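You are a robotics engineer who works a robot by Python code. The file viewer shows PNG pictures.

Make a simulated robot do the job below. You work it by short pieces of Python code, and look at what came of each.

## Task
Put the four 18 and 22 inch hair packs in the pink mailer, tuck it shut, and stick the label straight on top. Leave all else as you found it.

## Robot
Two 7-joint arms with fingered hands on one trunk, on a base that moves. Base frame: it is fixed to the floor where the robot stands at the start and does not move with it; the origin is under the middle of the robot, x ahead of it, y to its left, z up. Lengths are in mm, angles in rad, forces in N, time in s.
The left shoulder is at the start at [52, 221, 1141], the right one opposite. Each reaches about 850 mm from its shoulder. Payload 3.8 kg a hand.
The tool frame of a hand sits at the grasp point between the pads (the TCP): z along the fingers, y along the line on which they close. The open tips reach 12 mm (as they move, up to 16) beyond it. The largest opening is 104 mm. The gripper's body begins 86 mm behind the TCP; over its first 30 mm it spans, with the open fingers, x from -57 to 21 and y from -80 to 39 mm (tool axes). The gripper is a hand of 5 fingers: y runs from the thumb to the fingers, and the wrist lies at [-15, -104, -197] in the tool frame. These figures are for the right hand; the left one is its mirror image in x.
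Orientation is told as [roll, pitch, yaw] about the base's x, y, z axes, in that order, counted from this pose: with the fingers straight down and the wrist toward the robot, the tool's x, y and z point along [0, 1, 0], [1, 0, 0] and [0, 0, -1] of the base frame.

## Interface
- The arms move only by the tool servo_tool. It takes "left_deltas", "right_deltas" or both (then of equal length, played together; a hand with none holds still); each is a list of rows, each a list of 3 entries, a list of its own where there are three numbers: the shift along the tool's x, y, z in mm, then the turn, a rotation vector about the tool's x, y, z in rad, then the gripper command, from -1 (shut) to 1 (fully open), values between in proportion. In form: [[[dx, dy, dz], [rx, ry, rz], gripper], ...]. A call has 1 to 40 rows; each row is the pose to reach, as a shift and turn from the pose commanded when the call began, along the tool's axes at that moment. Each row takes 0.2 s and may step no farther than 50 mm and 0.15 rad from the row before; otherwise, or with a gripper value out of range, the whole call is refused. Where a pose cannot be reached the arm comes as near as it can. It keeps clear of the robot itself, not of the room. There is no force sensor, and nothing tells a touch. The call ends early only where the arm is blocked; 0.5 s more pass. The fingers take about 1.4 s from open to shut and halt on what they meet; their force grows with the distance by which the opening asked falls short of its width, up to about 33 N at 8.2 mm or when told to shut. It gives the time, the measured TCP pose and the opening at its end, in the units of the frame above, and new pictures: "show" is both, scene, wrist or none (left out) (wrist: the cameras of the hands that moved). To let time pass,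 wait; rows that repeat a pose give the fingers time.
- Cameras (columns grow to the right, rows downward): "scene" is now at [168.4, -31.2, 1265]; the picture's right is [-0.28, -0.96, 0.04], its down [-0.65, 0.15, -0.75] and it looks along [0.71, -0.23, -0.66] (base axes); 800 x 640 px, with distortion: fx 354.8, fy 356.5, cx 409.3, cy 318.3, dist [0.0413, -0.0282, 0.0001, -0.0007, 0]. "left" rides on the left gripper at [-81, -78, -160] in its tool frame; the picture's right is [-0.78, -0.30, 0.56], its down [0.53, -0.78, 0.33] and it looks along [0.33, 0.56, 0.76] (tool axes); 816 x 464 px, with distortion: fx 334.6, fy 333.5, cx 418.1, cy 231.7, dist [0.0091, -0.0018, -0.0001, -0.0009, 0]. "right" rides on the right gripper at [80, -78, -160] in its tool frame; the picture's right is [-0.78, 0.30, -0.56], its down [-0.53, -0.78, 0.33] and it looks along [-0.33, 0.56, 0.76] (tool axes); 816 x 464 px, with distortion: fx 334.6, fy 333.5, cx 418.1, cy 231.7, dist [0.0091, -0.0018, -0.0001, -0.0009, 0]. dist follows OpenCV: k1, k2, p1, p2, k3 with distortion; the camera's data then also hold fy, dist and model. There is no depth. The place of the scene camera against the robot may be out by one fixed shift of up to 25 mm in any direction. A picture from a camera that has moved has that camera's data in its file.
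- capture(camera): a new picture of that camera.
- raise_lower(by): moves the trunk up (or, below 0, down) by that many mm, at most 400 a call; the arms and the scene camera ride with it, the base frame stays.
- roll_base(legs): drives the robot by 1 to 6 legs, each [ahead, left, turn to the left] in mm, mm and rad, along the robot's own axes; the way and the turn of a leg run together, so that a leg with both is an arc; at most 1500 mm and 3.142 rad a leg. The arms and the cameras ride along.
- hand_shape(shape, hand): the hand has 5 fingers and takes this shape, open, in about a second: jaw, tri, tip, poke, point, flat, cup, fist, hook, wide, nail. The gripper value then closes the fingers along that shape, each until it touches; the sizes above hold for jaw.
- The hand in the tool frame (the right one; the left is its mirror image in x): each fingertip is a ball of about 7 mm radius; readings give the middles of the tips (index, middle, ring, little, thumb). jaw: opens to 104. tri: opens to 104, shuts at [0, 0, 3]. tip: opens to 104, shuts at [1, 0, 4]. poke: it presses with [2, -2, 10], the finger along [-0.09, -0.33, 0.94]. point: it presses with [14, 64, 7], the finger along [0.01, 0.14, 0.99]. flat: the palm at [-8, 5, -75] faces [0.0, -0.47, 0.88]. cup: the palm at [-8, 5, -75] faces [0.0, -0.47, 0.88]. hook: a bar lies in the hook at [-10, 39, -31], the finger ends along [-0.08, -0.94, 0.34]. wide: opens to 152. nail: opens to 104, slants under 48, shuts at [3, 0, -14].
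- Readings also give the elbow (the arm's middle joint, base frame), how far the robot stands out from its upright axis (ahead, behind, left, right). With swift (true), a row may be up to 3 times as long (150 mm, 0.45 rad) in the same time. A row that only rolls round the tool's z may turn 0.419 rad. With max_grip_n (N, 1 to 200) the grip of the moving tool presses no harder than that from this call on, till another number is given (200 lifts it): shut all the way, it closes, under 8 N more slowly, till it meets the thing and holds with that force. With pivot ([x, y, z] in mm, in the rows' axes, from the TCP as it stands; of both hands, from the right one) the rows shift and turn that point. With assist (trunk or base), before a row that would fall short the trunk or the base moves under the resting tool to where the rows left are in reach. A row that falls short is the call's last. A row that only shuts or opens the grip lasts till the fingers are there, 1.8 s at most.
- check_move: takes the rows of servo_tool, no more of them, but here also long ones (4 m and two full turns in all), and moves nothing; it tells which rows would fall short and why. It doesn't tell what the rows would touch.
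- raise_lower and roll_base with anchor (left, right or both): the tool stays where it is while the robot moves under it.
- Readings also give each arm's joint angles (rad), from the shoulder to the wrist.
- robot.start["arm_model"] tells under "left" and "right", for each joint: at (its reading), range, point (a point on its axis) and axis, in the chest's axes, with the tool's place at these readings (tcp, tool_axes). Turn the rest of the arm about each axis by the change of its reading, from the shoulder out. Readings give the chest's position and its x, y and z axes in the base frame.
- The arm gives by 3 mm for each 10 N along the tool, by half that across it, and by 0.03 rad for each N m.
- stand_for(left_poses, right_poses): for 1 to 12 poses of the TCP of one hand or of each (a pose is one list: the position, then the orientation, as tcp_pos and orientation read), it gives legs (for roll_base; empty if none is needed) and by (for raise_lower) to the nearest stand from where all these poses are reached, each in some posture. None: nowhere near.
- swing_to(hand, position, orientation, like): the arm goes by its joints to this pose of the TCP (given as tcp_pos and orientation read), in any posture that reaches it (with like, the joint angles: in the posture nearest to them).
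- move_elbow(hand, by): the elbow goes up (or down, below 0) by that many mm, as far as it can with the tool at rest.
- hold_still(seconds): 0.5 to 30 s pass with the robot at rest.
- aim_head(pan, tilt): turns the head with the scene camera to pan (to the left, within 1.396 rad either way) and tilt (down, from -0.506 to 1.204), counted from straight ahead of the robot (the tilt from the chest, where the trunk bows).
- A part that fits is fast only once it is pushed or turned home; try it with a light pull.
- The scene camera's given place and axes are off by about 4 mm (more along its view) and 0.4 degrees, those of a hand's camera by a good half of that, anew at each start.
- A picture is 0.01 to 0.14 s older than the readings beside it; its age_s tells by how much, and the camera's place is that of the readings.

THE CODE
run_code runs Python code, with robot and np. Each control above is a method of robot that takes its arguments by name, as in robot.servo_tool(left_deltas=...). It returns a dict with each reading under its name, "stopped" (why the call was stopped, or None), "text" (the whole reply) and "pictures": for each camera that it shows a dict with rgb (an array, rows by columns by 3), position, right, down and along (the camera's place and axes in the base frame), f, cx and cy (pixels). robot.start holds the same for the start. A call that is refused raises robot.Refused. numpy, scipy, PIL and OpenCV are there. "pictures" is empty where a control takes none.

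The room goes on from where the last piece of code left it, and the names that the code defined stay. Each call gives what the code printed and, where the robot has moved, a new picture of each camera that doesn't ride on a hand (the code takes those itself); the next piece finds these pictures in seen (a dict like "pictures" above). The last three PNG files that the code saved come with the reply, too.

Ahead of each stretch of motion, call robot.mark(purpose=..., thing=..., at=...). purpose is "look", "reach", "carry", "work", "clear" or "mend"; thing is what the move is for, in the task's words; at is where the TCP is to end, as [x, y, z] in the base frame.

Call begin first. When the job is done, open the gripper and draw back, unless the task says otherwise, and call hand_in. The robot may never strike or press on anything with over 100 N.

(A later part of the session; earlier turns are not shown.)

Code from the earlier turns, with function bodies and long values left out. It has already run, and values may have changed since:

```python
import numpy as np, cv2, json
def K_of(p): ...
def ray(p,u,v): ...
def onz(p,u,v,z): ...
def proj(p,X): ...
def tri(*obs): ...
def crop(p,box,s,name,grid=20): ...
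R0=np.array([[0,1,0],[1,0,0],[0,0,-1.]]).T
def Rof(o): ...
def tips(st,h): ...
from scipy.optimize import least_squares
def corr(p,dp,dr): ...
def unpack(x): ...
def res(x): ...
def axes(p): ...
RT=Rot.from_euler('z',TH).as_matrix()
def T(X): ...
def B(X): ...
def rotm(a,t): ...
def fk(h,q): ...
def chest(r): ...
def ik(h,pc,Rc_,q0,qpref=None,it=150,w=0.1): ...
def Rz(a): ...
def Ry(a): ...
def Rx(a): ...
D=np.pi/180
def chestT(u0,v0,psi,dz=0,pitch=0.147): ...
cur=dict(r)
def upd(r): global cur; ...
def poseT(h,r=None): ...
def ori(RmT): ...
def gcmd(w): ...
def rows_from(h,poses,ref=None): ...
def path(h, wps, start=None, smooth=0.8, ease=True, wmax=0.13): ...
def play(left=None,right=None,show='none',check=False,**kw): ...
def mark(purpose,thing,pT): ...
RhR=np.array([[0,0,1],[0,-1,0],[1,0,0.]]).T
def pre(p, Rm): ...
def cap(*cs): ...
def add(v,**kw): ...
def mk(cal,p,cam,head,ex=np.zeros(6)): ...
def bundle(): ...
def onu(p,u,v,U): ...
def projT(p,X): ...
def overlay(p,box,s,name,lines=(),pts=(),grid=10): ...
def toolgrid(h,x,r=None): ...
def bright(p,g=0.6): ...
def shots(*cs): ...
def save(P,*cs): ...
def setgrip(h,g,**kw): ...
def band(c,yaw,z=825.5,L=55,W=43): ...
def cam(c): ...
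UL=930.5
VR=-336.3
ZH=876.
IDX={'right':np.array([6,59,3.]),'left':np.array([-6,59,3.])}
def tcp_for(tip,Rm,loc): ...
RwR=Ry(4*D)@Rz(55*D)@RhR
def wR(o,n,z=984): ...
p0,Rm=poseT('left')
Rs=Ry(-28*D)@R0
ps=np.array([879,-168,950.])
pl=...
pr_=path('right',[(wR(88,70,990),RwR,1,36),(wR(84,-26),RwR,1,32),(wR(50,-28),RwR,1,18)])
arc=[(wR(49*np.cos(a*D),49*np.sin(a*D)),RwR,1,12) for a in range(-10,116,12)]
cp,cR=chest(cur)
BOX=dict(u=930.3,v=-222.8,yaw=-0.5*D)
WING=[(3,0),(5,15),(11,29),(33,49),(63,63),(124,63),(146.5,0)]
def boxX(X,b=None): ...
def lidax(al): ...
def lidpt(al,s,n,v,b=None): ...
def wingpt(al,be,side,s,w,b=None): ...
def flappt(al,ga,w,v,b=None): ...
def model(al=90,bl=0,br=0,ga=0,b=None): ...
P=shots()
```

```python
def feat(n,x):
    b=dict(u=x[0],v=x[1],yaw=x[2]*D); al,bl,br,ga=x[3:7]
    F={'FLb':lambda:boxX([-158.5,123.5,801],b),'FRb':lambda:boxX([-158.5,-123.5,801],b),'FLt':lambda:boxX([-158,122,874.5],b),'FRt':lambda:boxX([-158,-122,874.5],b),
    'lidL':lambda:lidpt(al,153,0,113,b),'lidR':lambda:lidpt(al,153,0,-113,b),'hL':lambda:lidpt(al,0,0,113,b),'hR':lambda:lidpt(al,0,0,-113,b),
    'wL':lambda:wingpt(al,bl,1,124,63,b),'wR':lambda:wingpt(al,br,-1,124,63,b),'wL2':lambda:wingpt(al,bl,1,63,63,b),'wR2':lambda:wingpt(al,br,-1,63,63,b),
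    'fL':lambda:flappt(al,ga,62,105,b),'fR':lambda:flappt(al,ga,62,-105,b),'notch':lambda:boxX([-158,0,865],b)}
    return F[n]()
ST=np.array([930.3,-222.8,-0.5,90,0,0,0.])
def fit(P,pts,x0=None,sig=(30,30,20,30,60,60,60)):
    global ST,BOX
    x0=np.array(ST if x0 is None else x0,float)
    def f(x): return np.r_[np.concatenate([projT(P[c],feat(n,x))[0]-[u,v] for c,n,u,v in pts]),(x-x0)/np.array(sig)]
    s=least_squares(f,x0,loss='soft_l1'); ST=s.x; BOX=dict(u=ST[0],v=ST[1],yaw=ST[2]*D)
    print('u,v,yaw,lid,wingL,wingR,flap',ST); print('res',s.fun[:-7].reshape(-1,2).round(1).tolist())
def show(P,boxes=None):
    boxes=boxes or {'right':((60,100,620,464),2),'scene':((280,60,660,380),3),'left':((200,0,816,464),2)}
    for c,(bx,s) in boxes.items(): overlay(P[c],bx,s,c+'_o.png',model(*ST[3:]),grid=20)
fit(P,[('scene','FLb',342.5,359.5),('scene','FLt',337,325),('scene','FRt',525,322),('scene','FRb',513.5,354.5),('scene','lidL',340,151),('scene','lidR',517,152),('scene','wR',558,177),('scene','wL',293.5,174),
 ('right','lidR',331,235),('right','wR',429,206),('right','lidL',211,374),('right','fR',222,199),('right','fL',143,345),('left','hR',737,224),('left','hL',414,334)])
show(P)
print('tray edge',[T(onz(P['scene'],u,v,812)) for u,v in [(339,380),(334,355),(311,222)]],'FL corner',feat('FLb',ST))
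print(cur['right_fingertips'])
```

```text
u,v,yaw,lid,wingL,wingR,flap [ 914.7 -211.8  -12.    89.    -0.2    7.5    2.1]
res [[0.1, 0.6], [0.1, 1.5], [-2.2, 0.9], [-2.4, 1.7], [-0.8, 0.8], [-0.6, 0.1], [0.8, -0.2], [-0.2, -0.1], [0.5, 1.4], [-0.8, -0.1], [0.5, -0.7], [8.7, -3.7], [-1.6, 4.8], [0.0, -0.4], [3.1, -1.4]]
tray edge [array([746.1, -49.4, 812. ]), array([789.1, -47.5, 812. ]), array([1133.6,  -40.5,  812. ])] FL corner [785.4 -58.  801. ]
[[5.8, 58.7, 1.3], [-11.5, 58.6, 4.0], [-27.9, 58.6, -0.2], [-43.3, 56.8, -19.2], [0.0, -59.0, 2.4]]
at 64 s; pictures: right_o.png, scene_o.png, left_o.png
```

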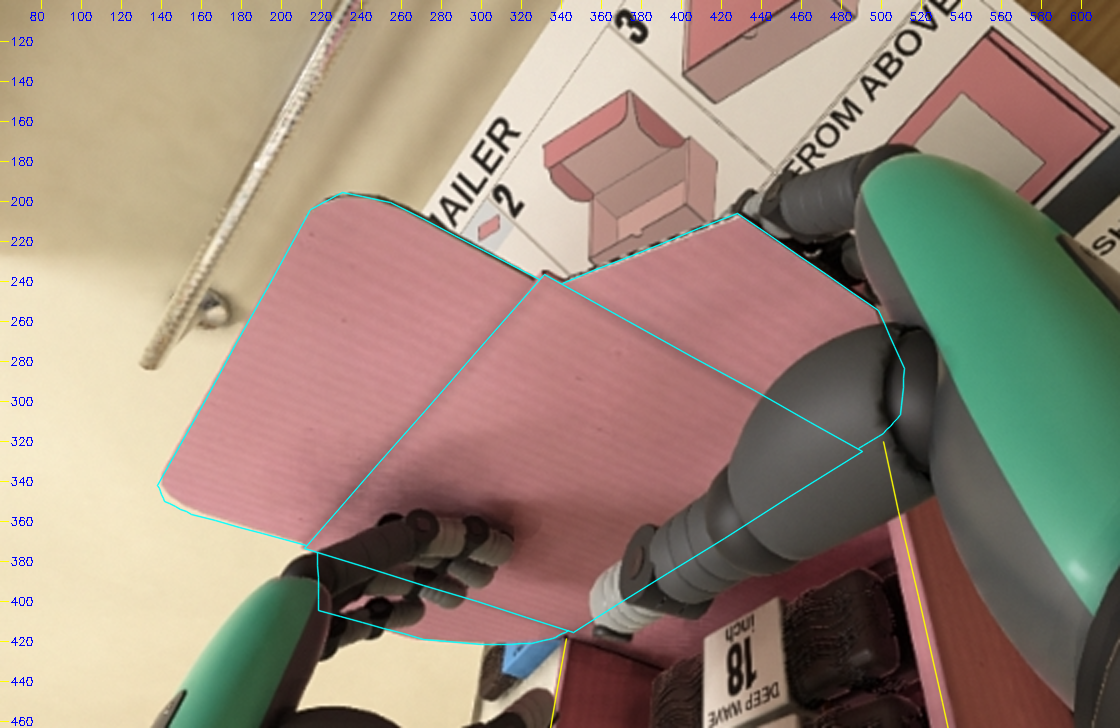

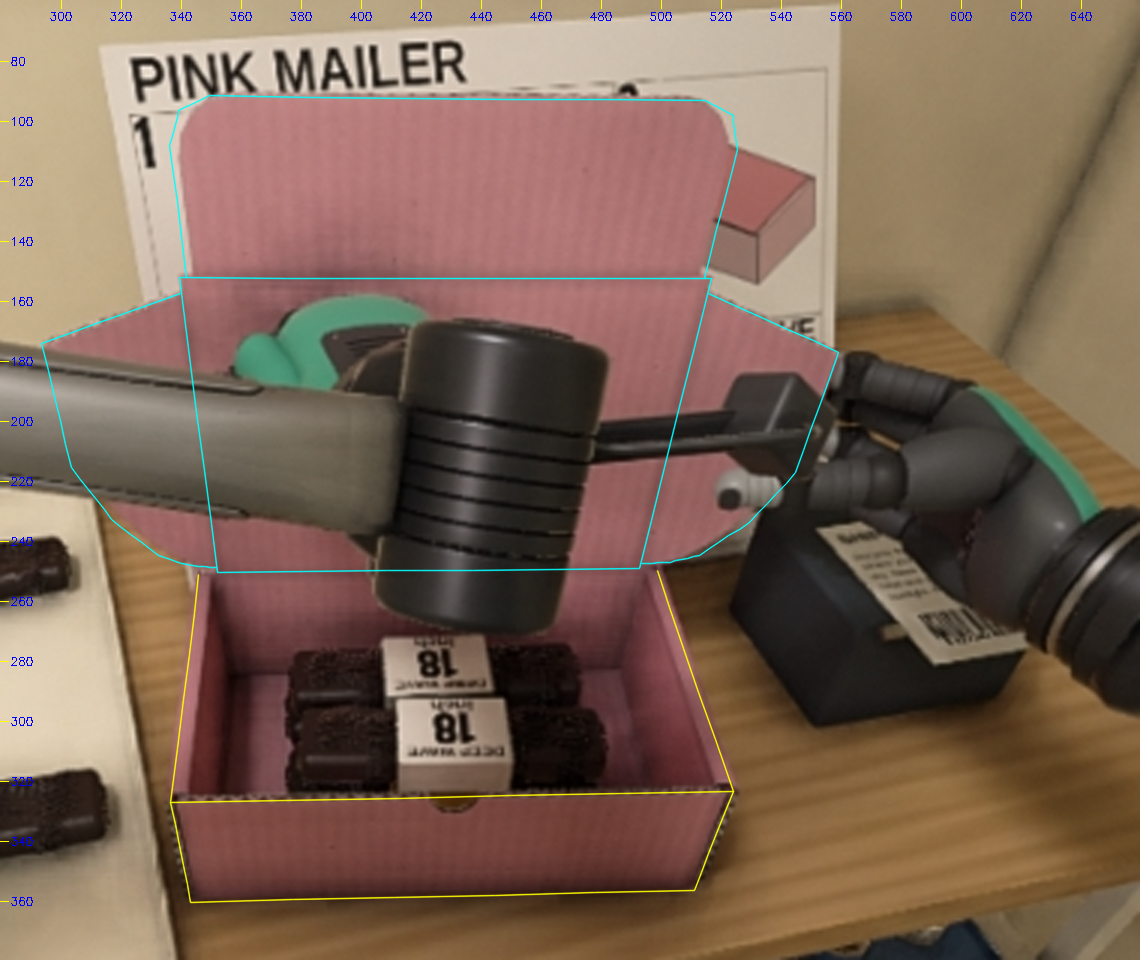

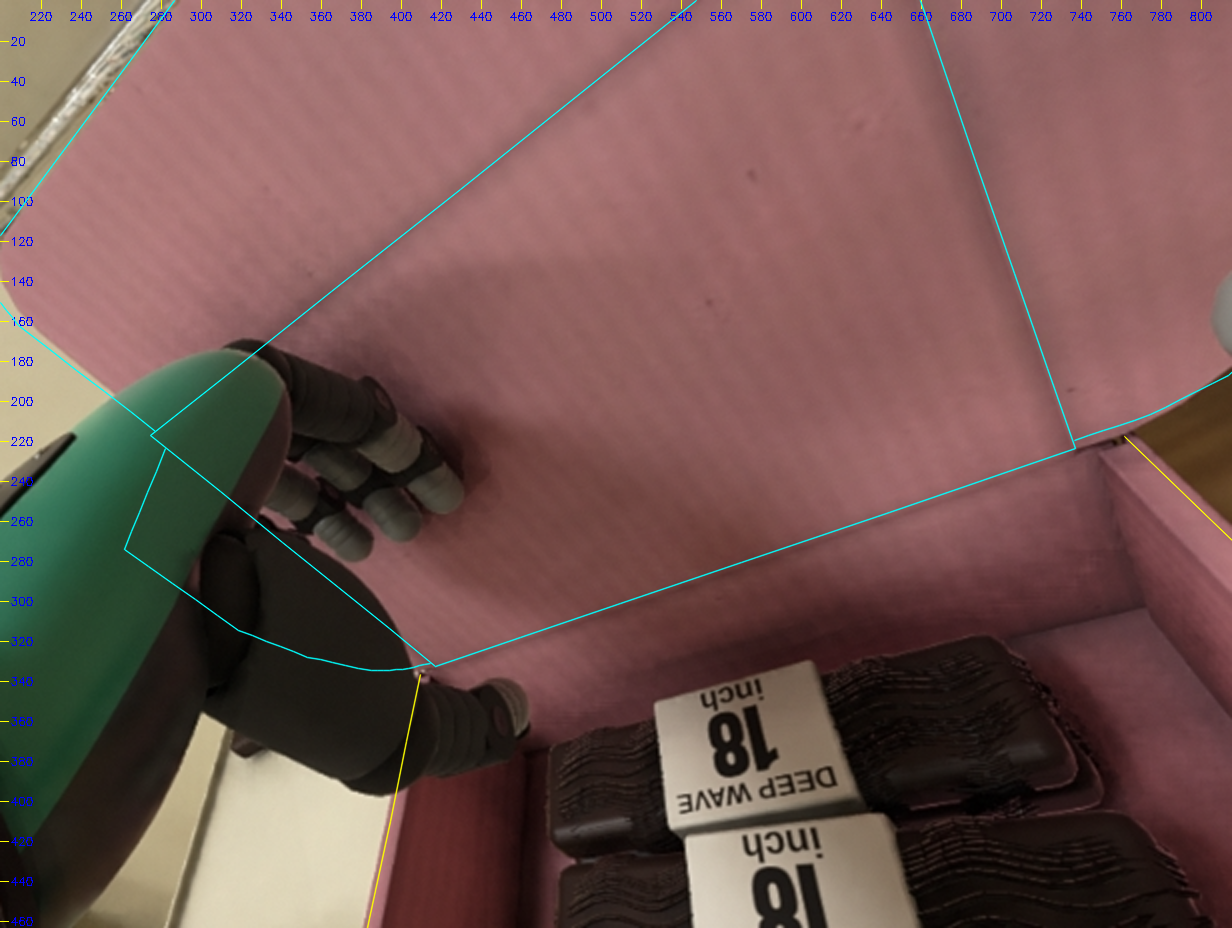

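```python
def toBox(X,b=None):
    b=b or BOX; return (np.array(X,float)-[b['u'],b['v'],0])@Rz(b['yaw'])
print('front band',toBox([T(onz(P['scene'],u,v,849.5)) for u,v in [(412,292.5),(450,292.5),(451,312),(412,312)]]))
print('bands L',toBox([T(onz(P['left'],u,v,849.5)) for u,v in [(527,351),(605,330),(632,404),(535,415),(542,418),(643,406)]]))
for h in['right','left']: print(h,toBox(T(tips(cur,h))))
Rbox=Rz(BOX['yaw'])
Rbr=Rbox@Rz(-15*D)@Ry(-44*D)@R0
loc=np.array([[-6.3,58.5,3.7],[10.2,58.9,3.9],[27.7,59.3,-.2],[43,57.1,-18.7],[-.3,-59.2,2.3]])
thumb=boxX([-96,-8,858])
pbr=tcp_for(thumb,Rbr,loc[4]); print(pbr); print(toBox(pbr+loc@Rbr.T))
print('cam',toBox(pbr+Rbr@[-81,-78,-160]),'wrist',toBox(pbr+Rbr@[15,-104,-197]))
```

```text
front band [[ -70.9   20.   849.5]
 [ -72.2  -38.2  849.5]
 [-112.8  -34.8  849.5]
 [-111.4   22.   849.5]]
bands L [[-25.5  25.2 849.5]
 [-24.4 -28.9 849.5]
 [-71.1 -30.8 849.5]
 [-69.6  24.1 849.5]
 [-71.9  19.8 849.5]
 [-72.8 -35.5 849.5]]
right [[  13.7 -158.4  985.4]
 [  13.5 -156.2  968.1]
 [  10.9 -160.3  951.9]
 [   0.9 -177.4  937.3]
 [ -94.7 -112.1  985.8]]
left [[-13.5  34.3 963.4]
 [-16.3  51.7 962.6]
 [-22.1  68.1 967.2]
 [-29.2  82.1 978.4]
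 [-73.1  28.5 932.5]]
[ 855.8 -218.   900.8]
[[-14.8 -36.  938.8]
 [-10.1 -20.1 938.9]
 [ -8.1  -2.6 942.1]
 [-18.1  15.9 953.9]
 [-96.   -8.  858. ]]
cam [-238.9  -53.3  961.7] wrist [-256.9   51.   970.2]
at 64 s; pictures: none, as the robot has not moved
```

```python
Rbr=Rbox@Rz(-12*D)@Ry(-47*D)@R0
pbr=tcp_for(boxX([-91,-12,857.5]),Rbr,loc[4]); print(toBox(pbr+loc@Rbr.T))
bx=Rbox@[1,0,0]
pl=path('left',[(pbr-18*bx+[0,0,24],Rbr,1,22),(pbr+[0,0,6],Rbr,1,10),(pbr+[0,0,-6],Rbr,1,5)])
print(play(left=pl,check=True))
mark('mend','the pink mailer (hold it still)',pbr)
play(left=pl)
P=shots(); print(toBox(T(tips(cur,'left'))),cur['left_fingertips']); show(P)
```

```text
[[-12.7 -34.8 942.6]
 [ -8.9 -18.7 942.8]
 [ -7.9  -1.  945.9]
 [-19.4  17.1 956.9]
 [-91.  -12.  857.5]]
every row is in reach
left fingertips at the last pose, as now bent (base frame): [[758.0, -505.0, 917.0], [769.0, -493.0, 917.0], [779.0, -478.0, 920.0], [784.0, -462.0, 930.0], [728.0, -469.0, 869.0]]
left 11 rows; at [ 855.8 -220.4  901.1] err [-2.9 -0.4  4.7] rot err 0.01 open 96.3 elbow [ 631.2   47.6 1242.5] q [2.248, -0.305, -2.55, 1.785, -2.855, 1.25, -0.449]
[[-15.7 -36.  941.6]
 [-11.6 -18.5 940.8]
 [-10.   -2.1 944.4]
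 [-22.2  16.1 955.4]
 [-92.  -11.5 857.6]] [[-6.6, 58.6, 2.9], [11.4, 58.3, 3.7], [27.8, 59.6, 0.0], [43.1, 56.8, -18.9], [1.5, -57.2, 3.0]]
at 67 s; pictures: scene, right_o.png, scene_o.png, left_o.png
```

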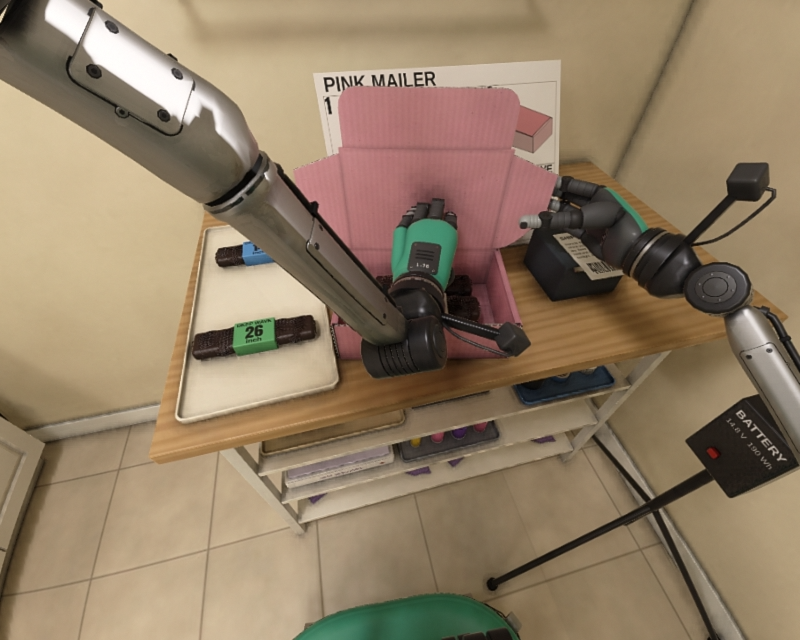

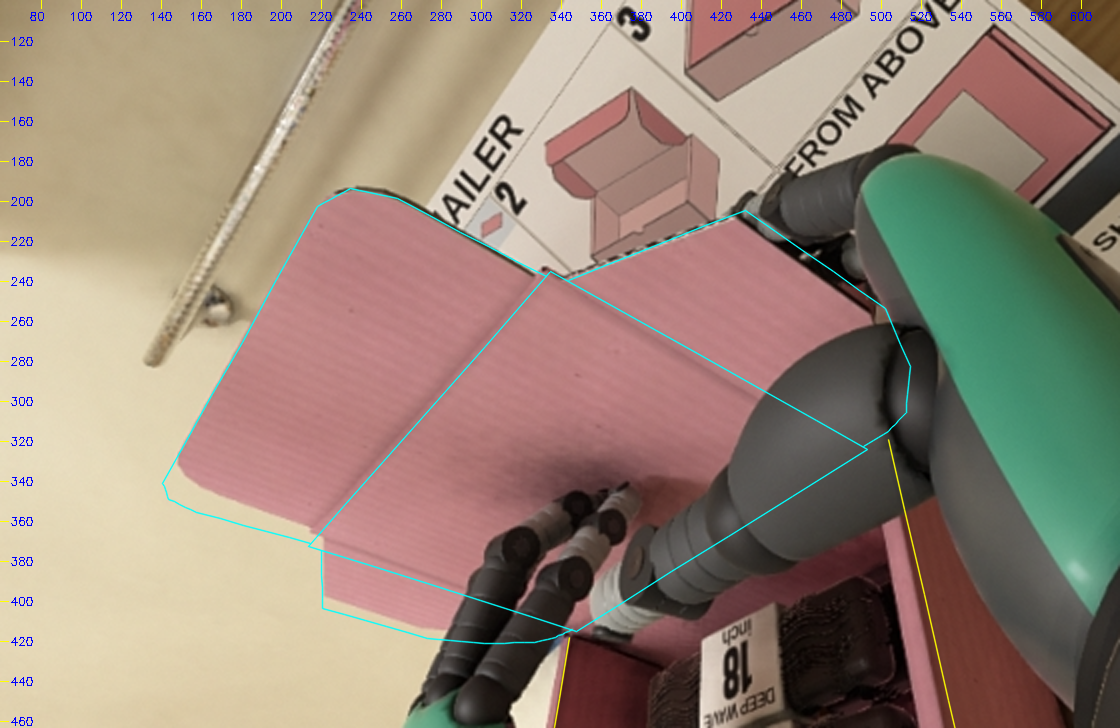

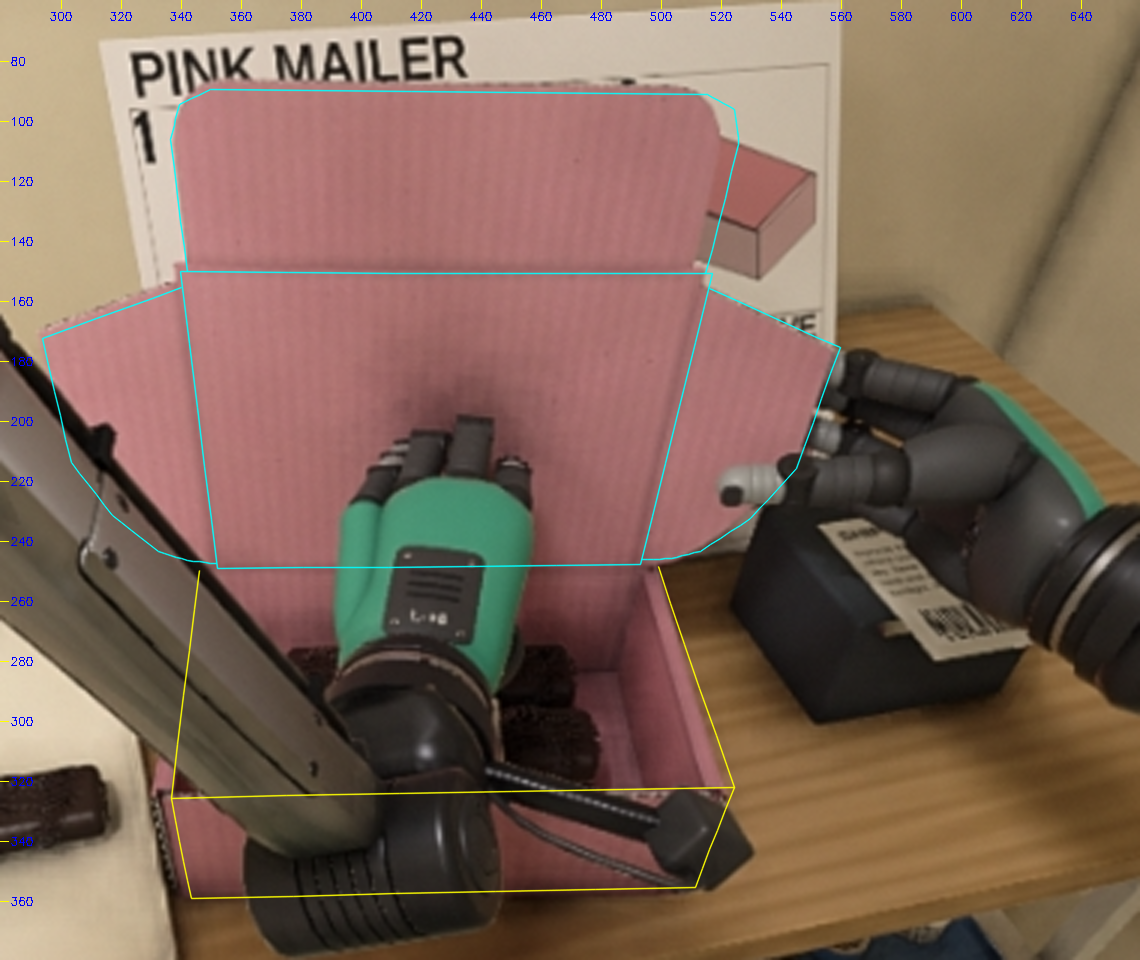

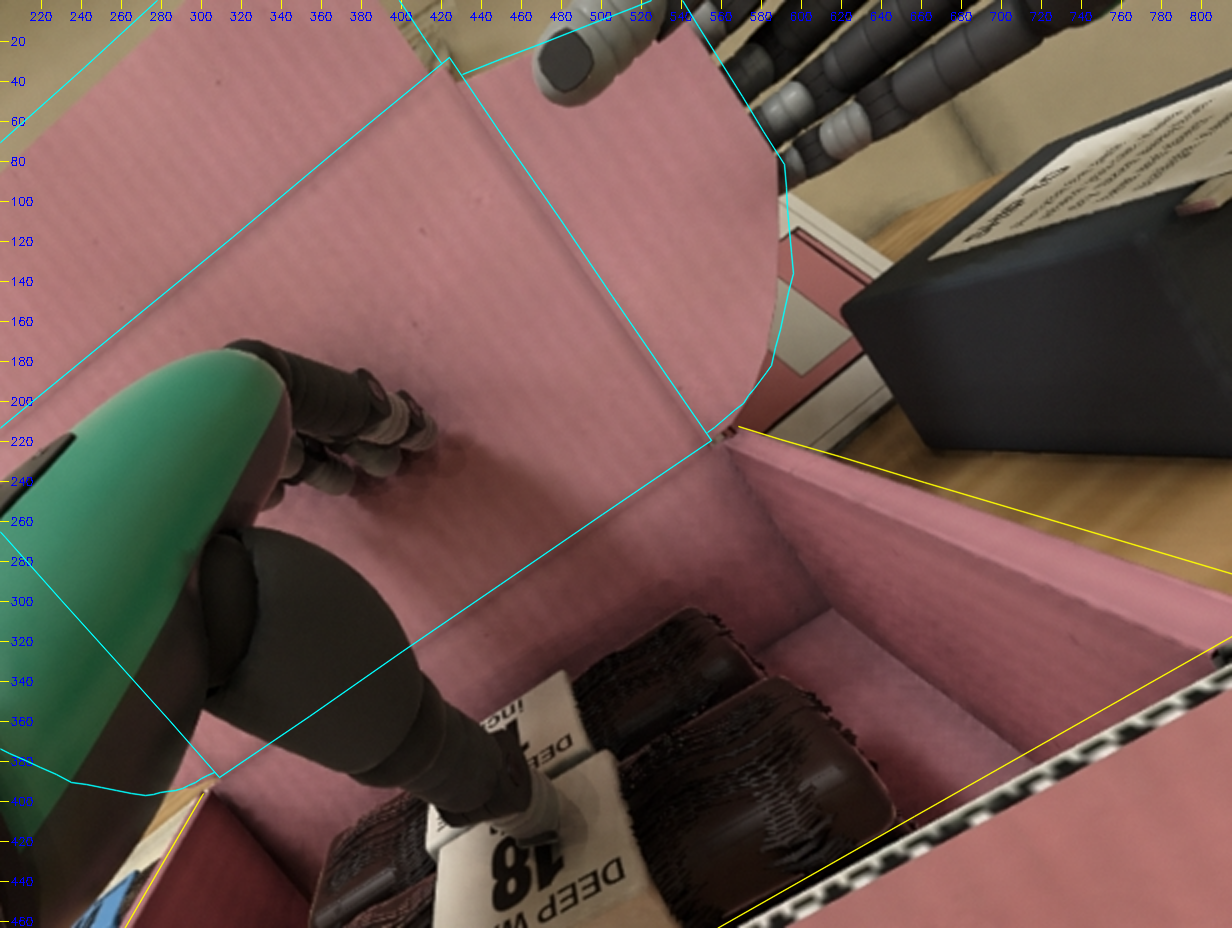

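```python
fit(P,[('scene','FLb',338,357),('scene','FLt',331,323),('scene','lidL',338,147),('scene','lidR',514,147.5),('scene','wL',293.5,169.5),
 ('right','lidR',331,233),('right','wR',427,207),('right','lidL',214,365),('right','wL',220.5,398),('left','hR',554,220.5),('left','hL',307,392),('left','lidR',426,33),('left','wR2',588,78)])
print('FL corner',feat('FLb',ST),'tray',[T(onz(P['scene'],u,v,812)) for u,v in [(339,380),(311,221)]])
for h in['right','left']: print(h,toBox(T(tips(cur,h))))
print(cur['chest position'],poseT('right')[0])
crop(P['scene'],(160,200,400,440),4,'a.png',20)
```

```text
u,v,yaw,lid,wingL,wingR,flap [ 913.9 -208.9  -13.3   91.9    1.8    8.3    2.1]
res [[0.4, 1.2], [1.4, 1.3], [-0.0, -0.1], [0.2, 1.6], [-1.2, 0.2], [3.0, 0.7], [0.9, 0.1], [3.2, -0.1], [1.8, 0.3], [-0.5, 2.0], [0.2, -3.2], [-5.2, 0.3], [1.1, 4.9]]
FL corner [788.2 -52.2 801. ] tray [array([744.2, -49. , 812. ]), array([1133.2,  -40.4,  812. ])]
right [[  19.2 -159.7  984.2]
 [  18.2 -158.5  967.2]
 [  15.6 -162.7  951. ]
 [   6.  -180.   936.4]
 [ -91.  -116.8  984.9]]
left [[-13.4 -39.  941.6]
 [ -9.7 -21.4 940.8]
 [ -8.5  -5.  944.4]
 [-21.1  12.9 955.4]
 [-90.2 -16.2 857.6]]
[299.6, -142.9, 1135.6] [ 845.5 -337.2  981.9]
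at 67 s; pictures: a.png
```

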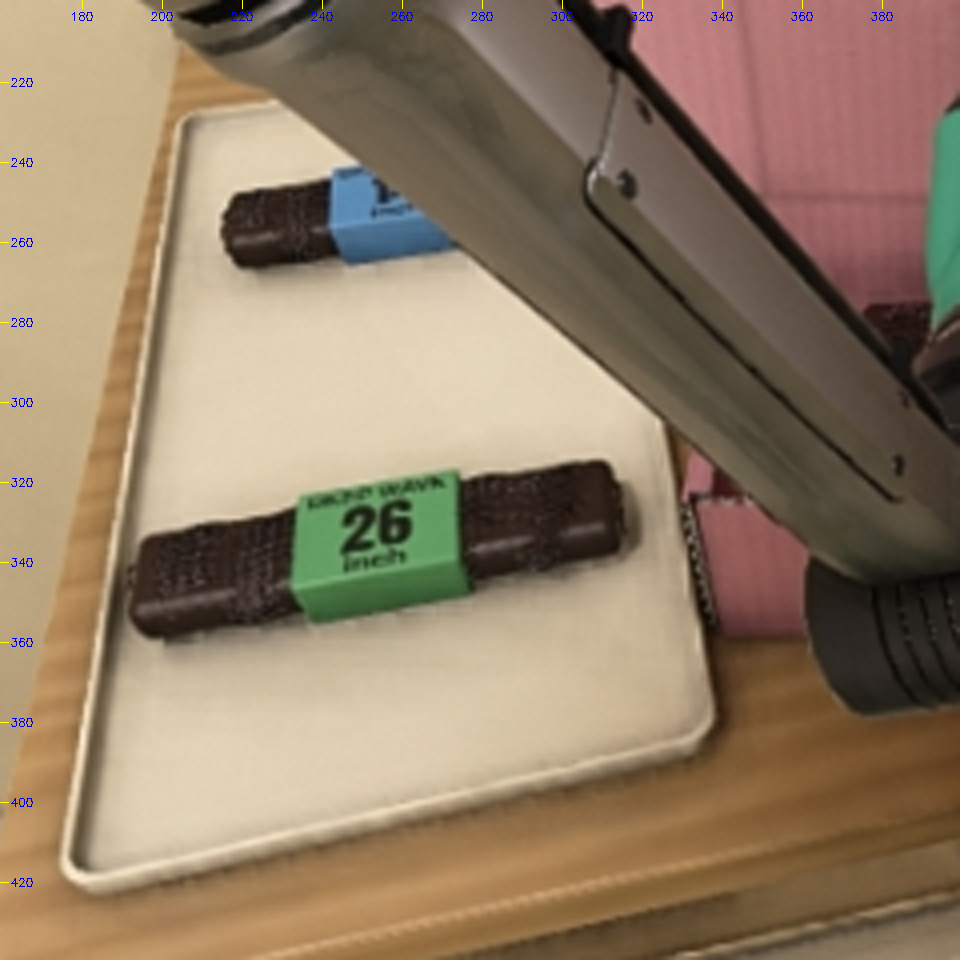

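```python
def wRb(o,n,z=984,Rm=None): return tcp_for(boxX([-n,-113.3-o,z]),RwR if Rm is None else Rm,IDX['right'])
mark('work','the right wing of the pink mailer',wRb(-18,46))
play(right=path('right',[(wRb(o,n),RwR,1,9) for o,n in [(47,-5),(45,10),(39,24)]]))
P=shots(); ST[5]=42; show(P)
print(cur['right_fingertips'])
```

```text
right 7 rows; at [ 804.9 -320.3  982.4] err [-0.3 -0.1  0.9] rot err 0.004 open 101.4 elbow [ 285.7 -425.5  891.5] q [-0.12, 0.578, 0.234, 2.192, 1.206, -0.49, 1.082]
[[6.2, 60.8, 1.3], [-10.8, 60.3, 3.6], [-28.0, 61.1, -1.1], [-43.3, 56.8, -19.2], [-0.3, -59.9, 2.3]]
at 70 s; pictures: scene, right_o.png, scene_o.png, left_o.png
```

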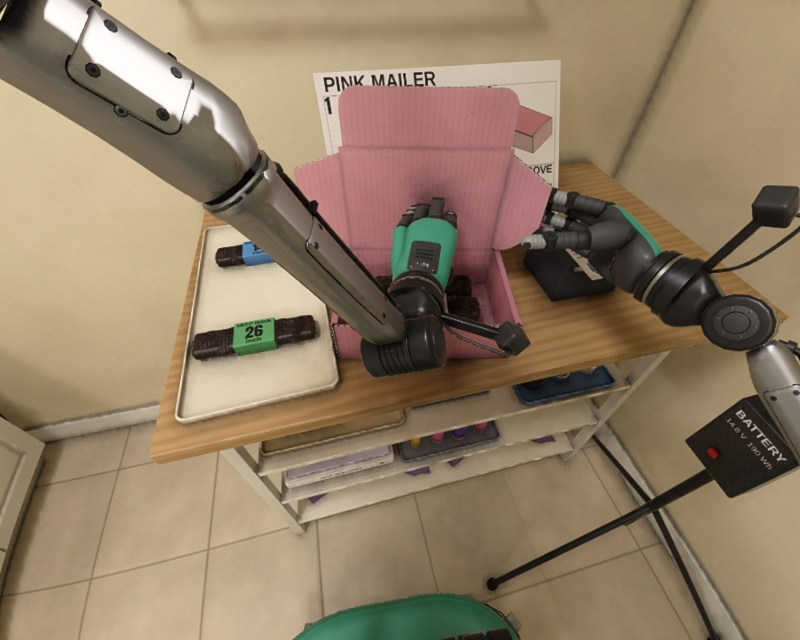

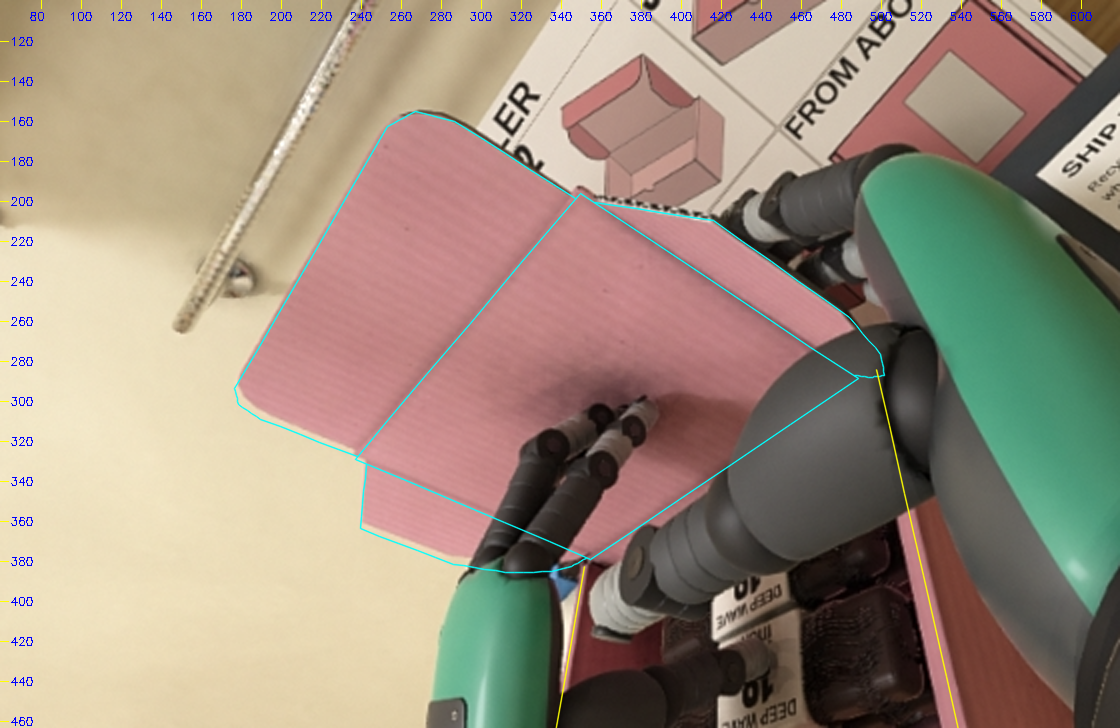

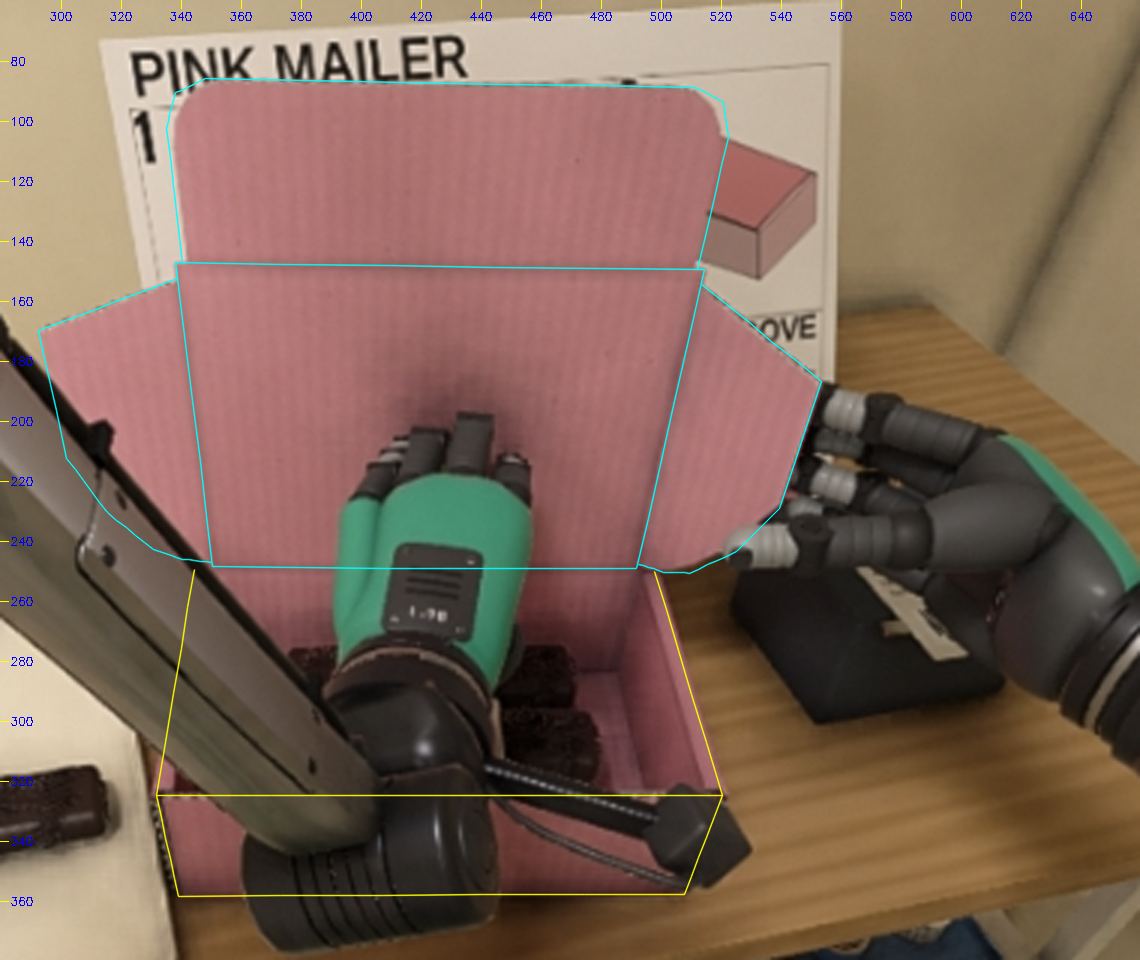

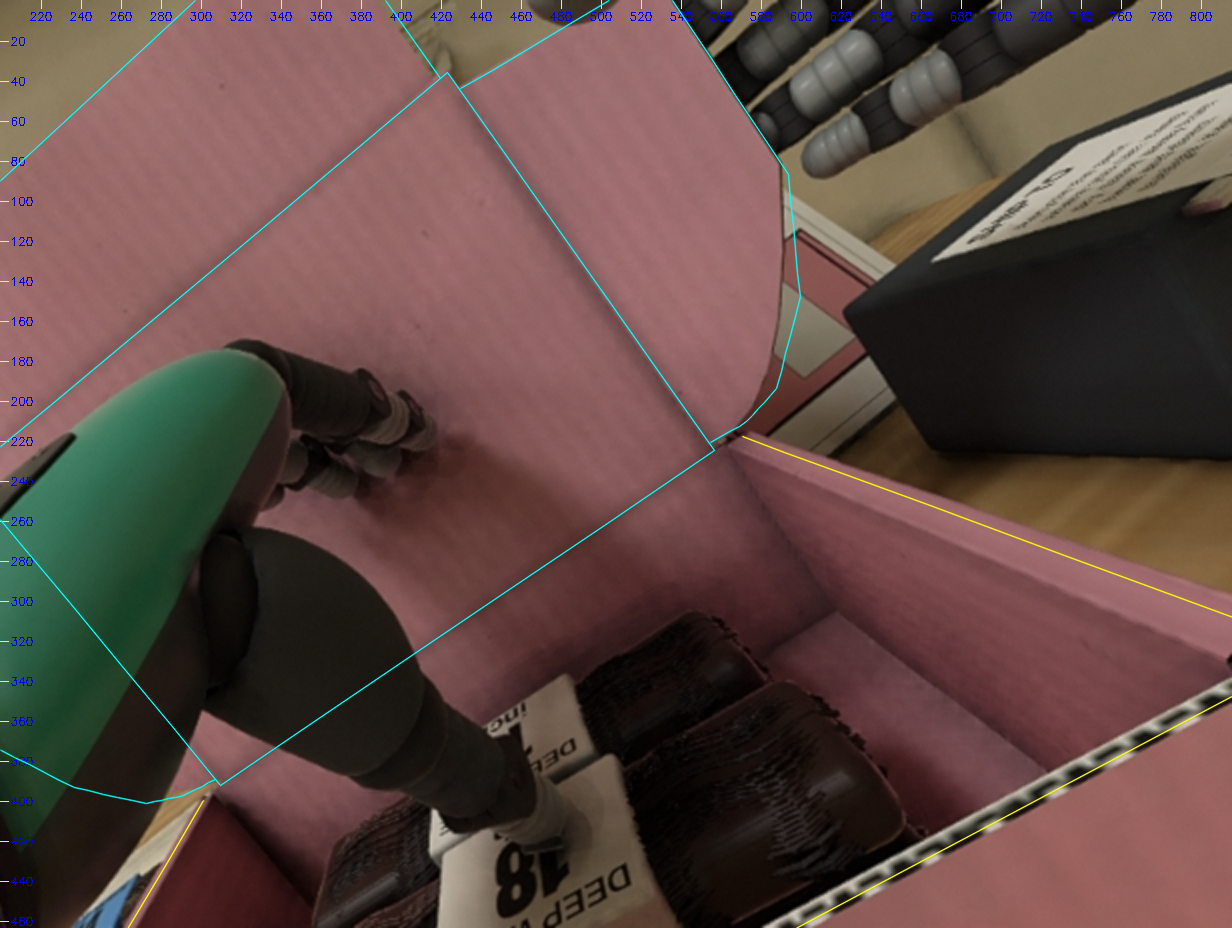

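```python
def arcR(betas,r=47,v=11): return [(wRb(r*np.cos(b*D)+8.5*np.sin(b*D),r*np.sin(b*D)-8.5*np.cos(b*D)),RwR,1,v) for b in betas]
pr_=path('right',arcR([58,74,90,106,122]))
print(play(right=pr_,check=True))
play(right=pr_)
P=shots(); ST[5]=122; show(P)
print(cur['right_fingertips'])
```

```text
every row is in reach
right fingertips at the last pose, as now bent (base frame): [[712.0, -548.0, 984.0], [711.0, -547.0, 967.0], [708.0, -550.0, 950.0], [690.0, -558.0, 936.0], [641.0, -454.0, 985.0]]
right 8 rows; at [ 798.5 -258.7  981.6] err [0.1 1.6 0.1] rot err 0.007 open 100.2 elbow [ 292.3 -380.5  862.5] q [-0.11, 0.408, 0.12, 2.297, 0.908, -0.546, 1.203]
[[5.9, 58.9, 1.4], [-11.0, 57.1, 4.6], [-27.6, 59.9, 0.6], [-43.3, 56.8, -19.2], [-0.3, -59.9, 2.3]]
at 73 s; pictures: scene, right_o.png, scene_o.png, left_o.png
```

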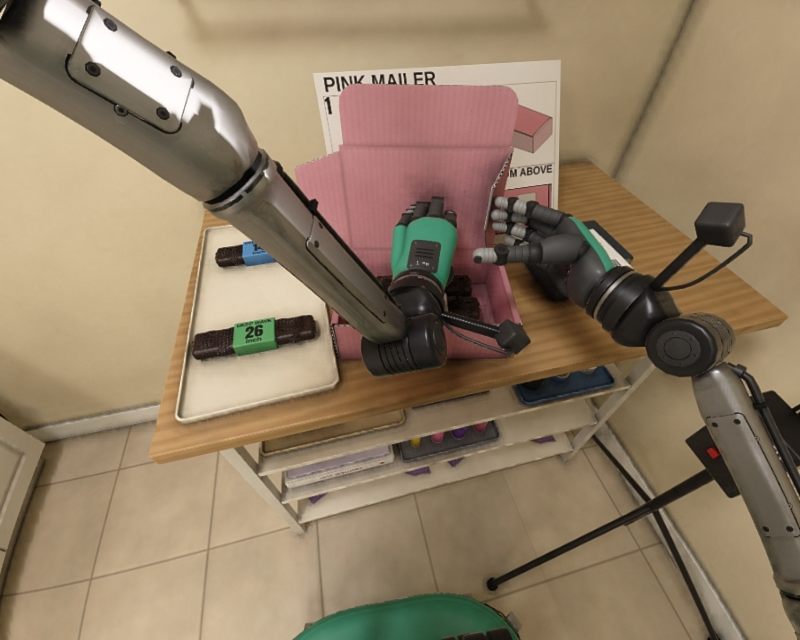

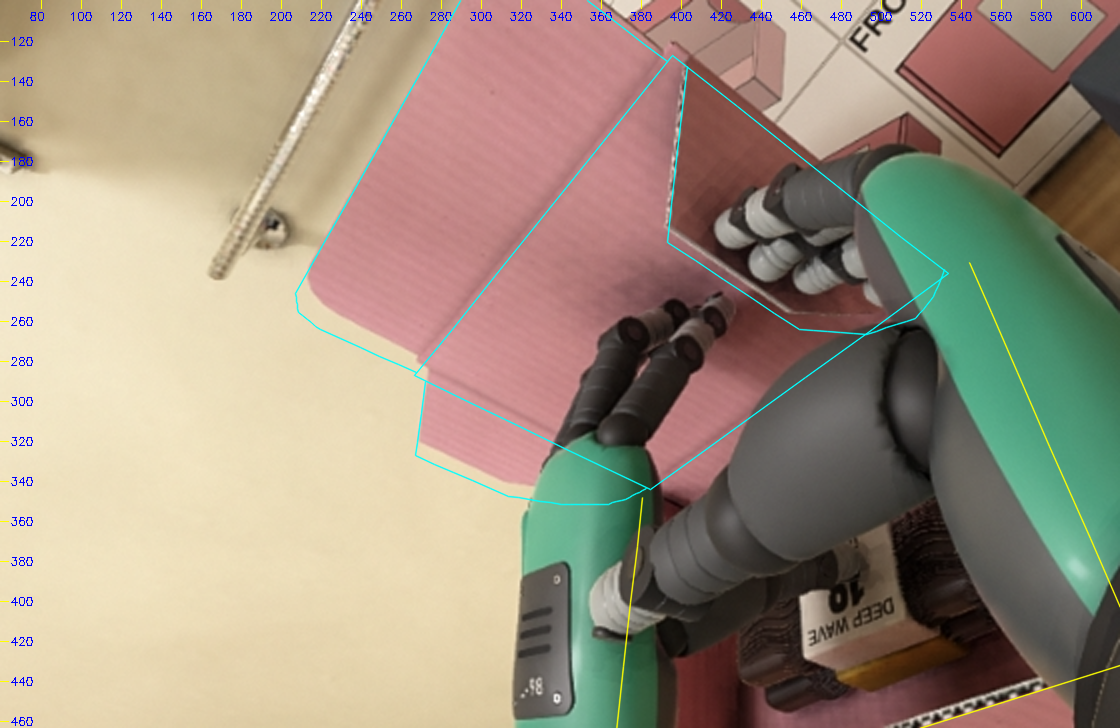

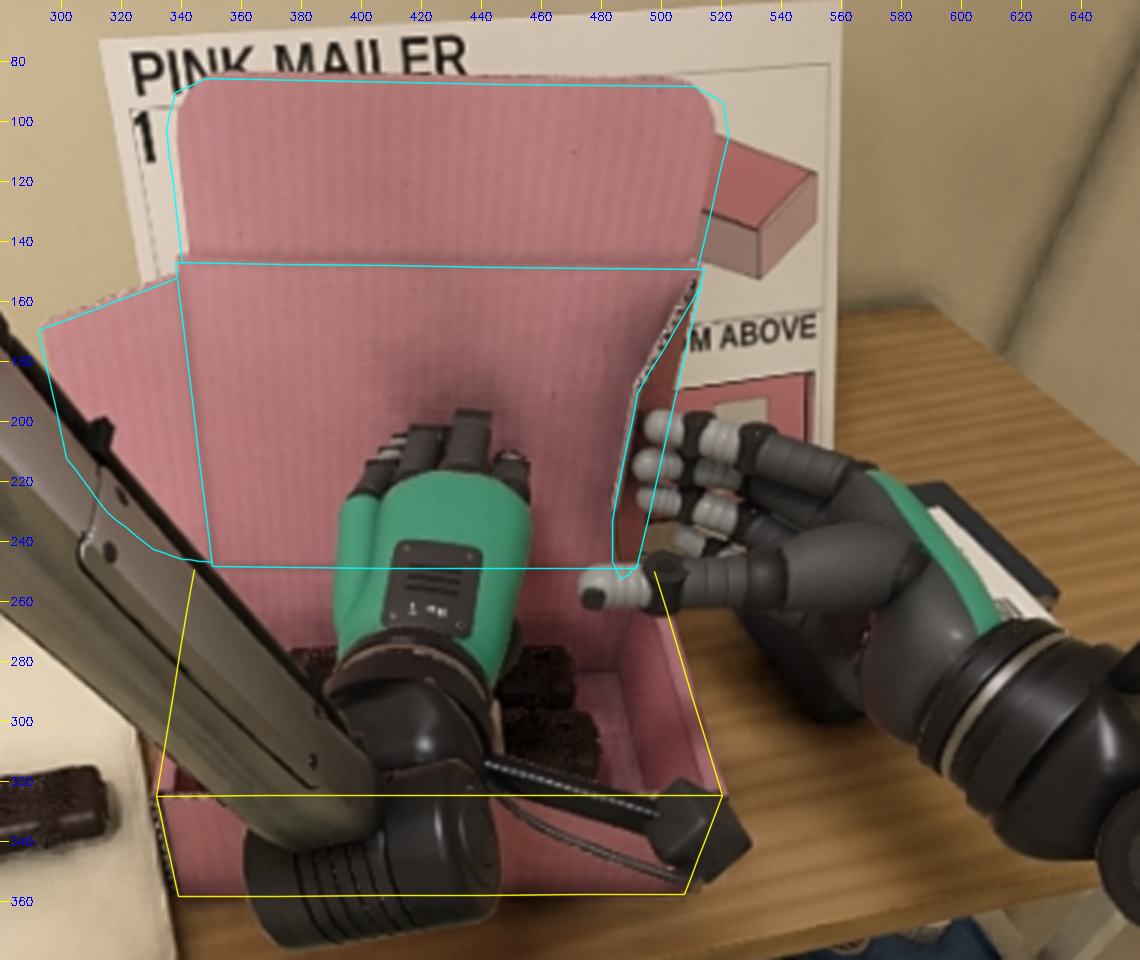

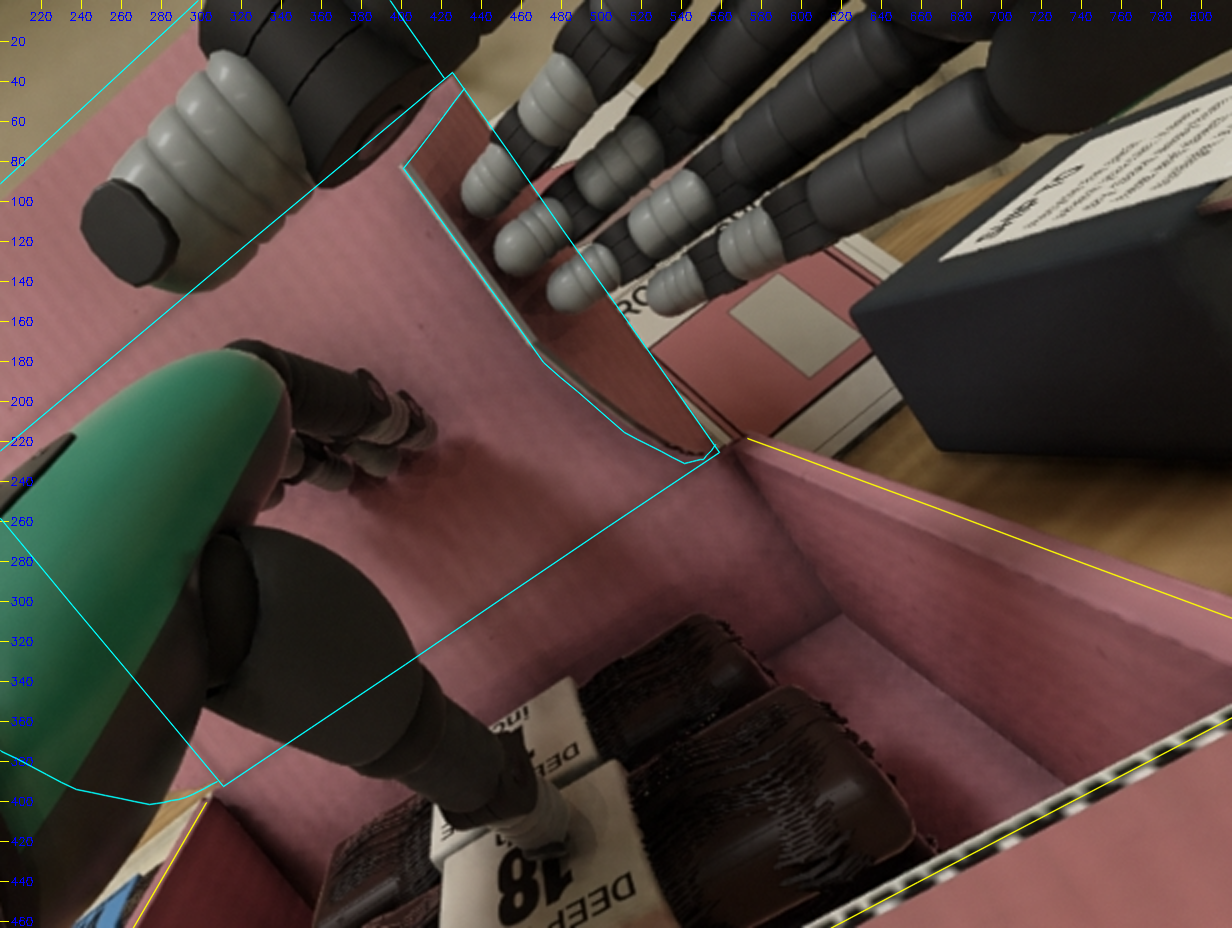

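```python
mark('clear','the right wing of the pink mailer',wRb(28,48))
play(right=path('right',[(wRb(0,49),RwR,1,12),(wRb(30,48),RwR,1,16)]))
P=shots(); ST[5]=100; show(P)
```

```text
right 6 rows; at [ 782.6 -308.6  981.8] err [-1.3 -2.7  0.3] rot err 0.006 open 101.2 elbow [ 264.8 -418.5  894.4] q [-0.216, 0.564, 0.257, 2.265, 1.197, -0.464, 1.075]
at 75 s; pictures: scene, right_o.png, scene_o.png, left_o.png
```

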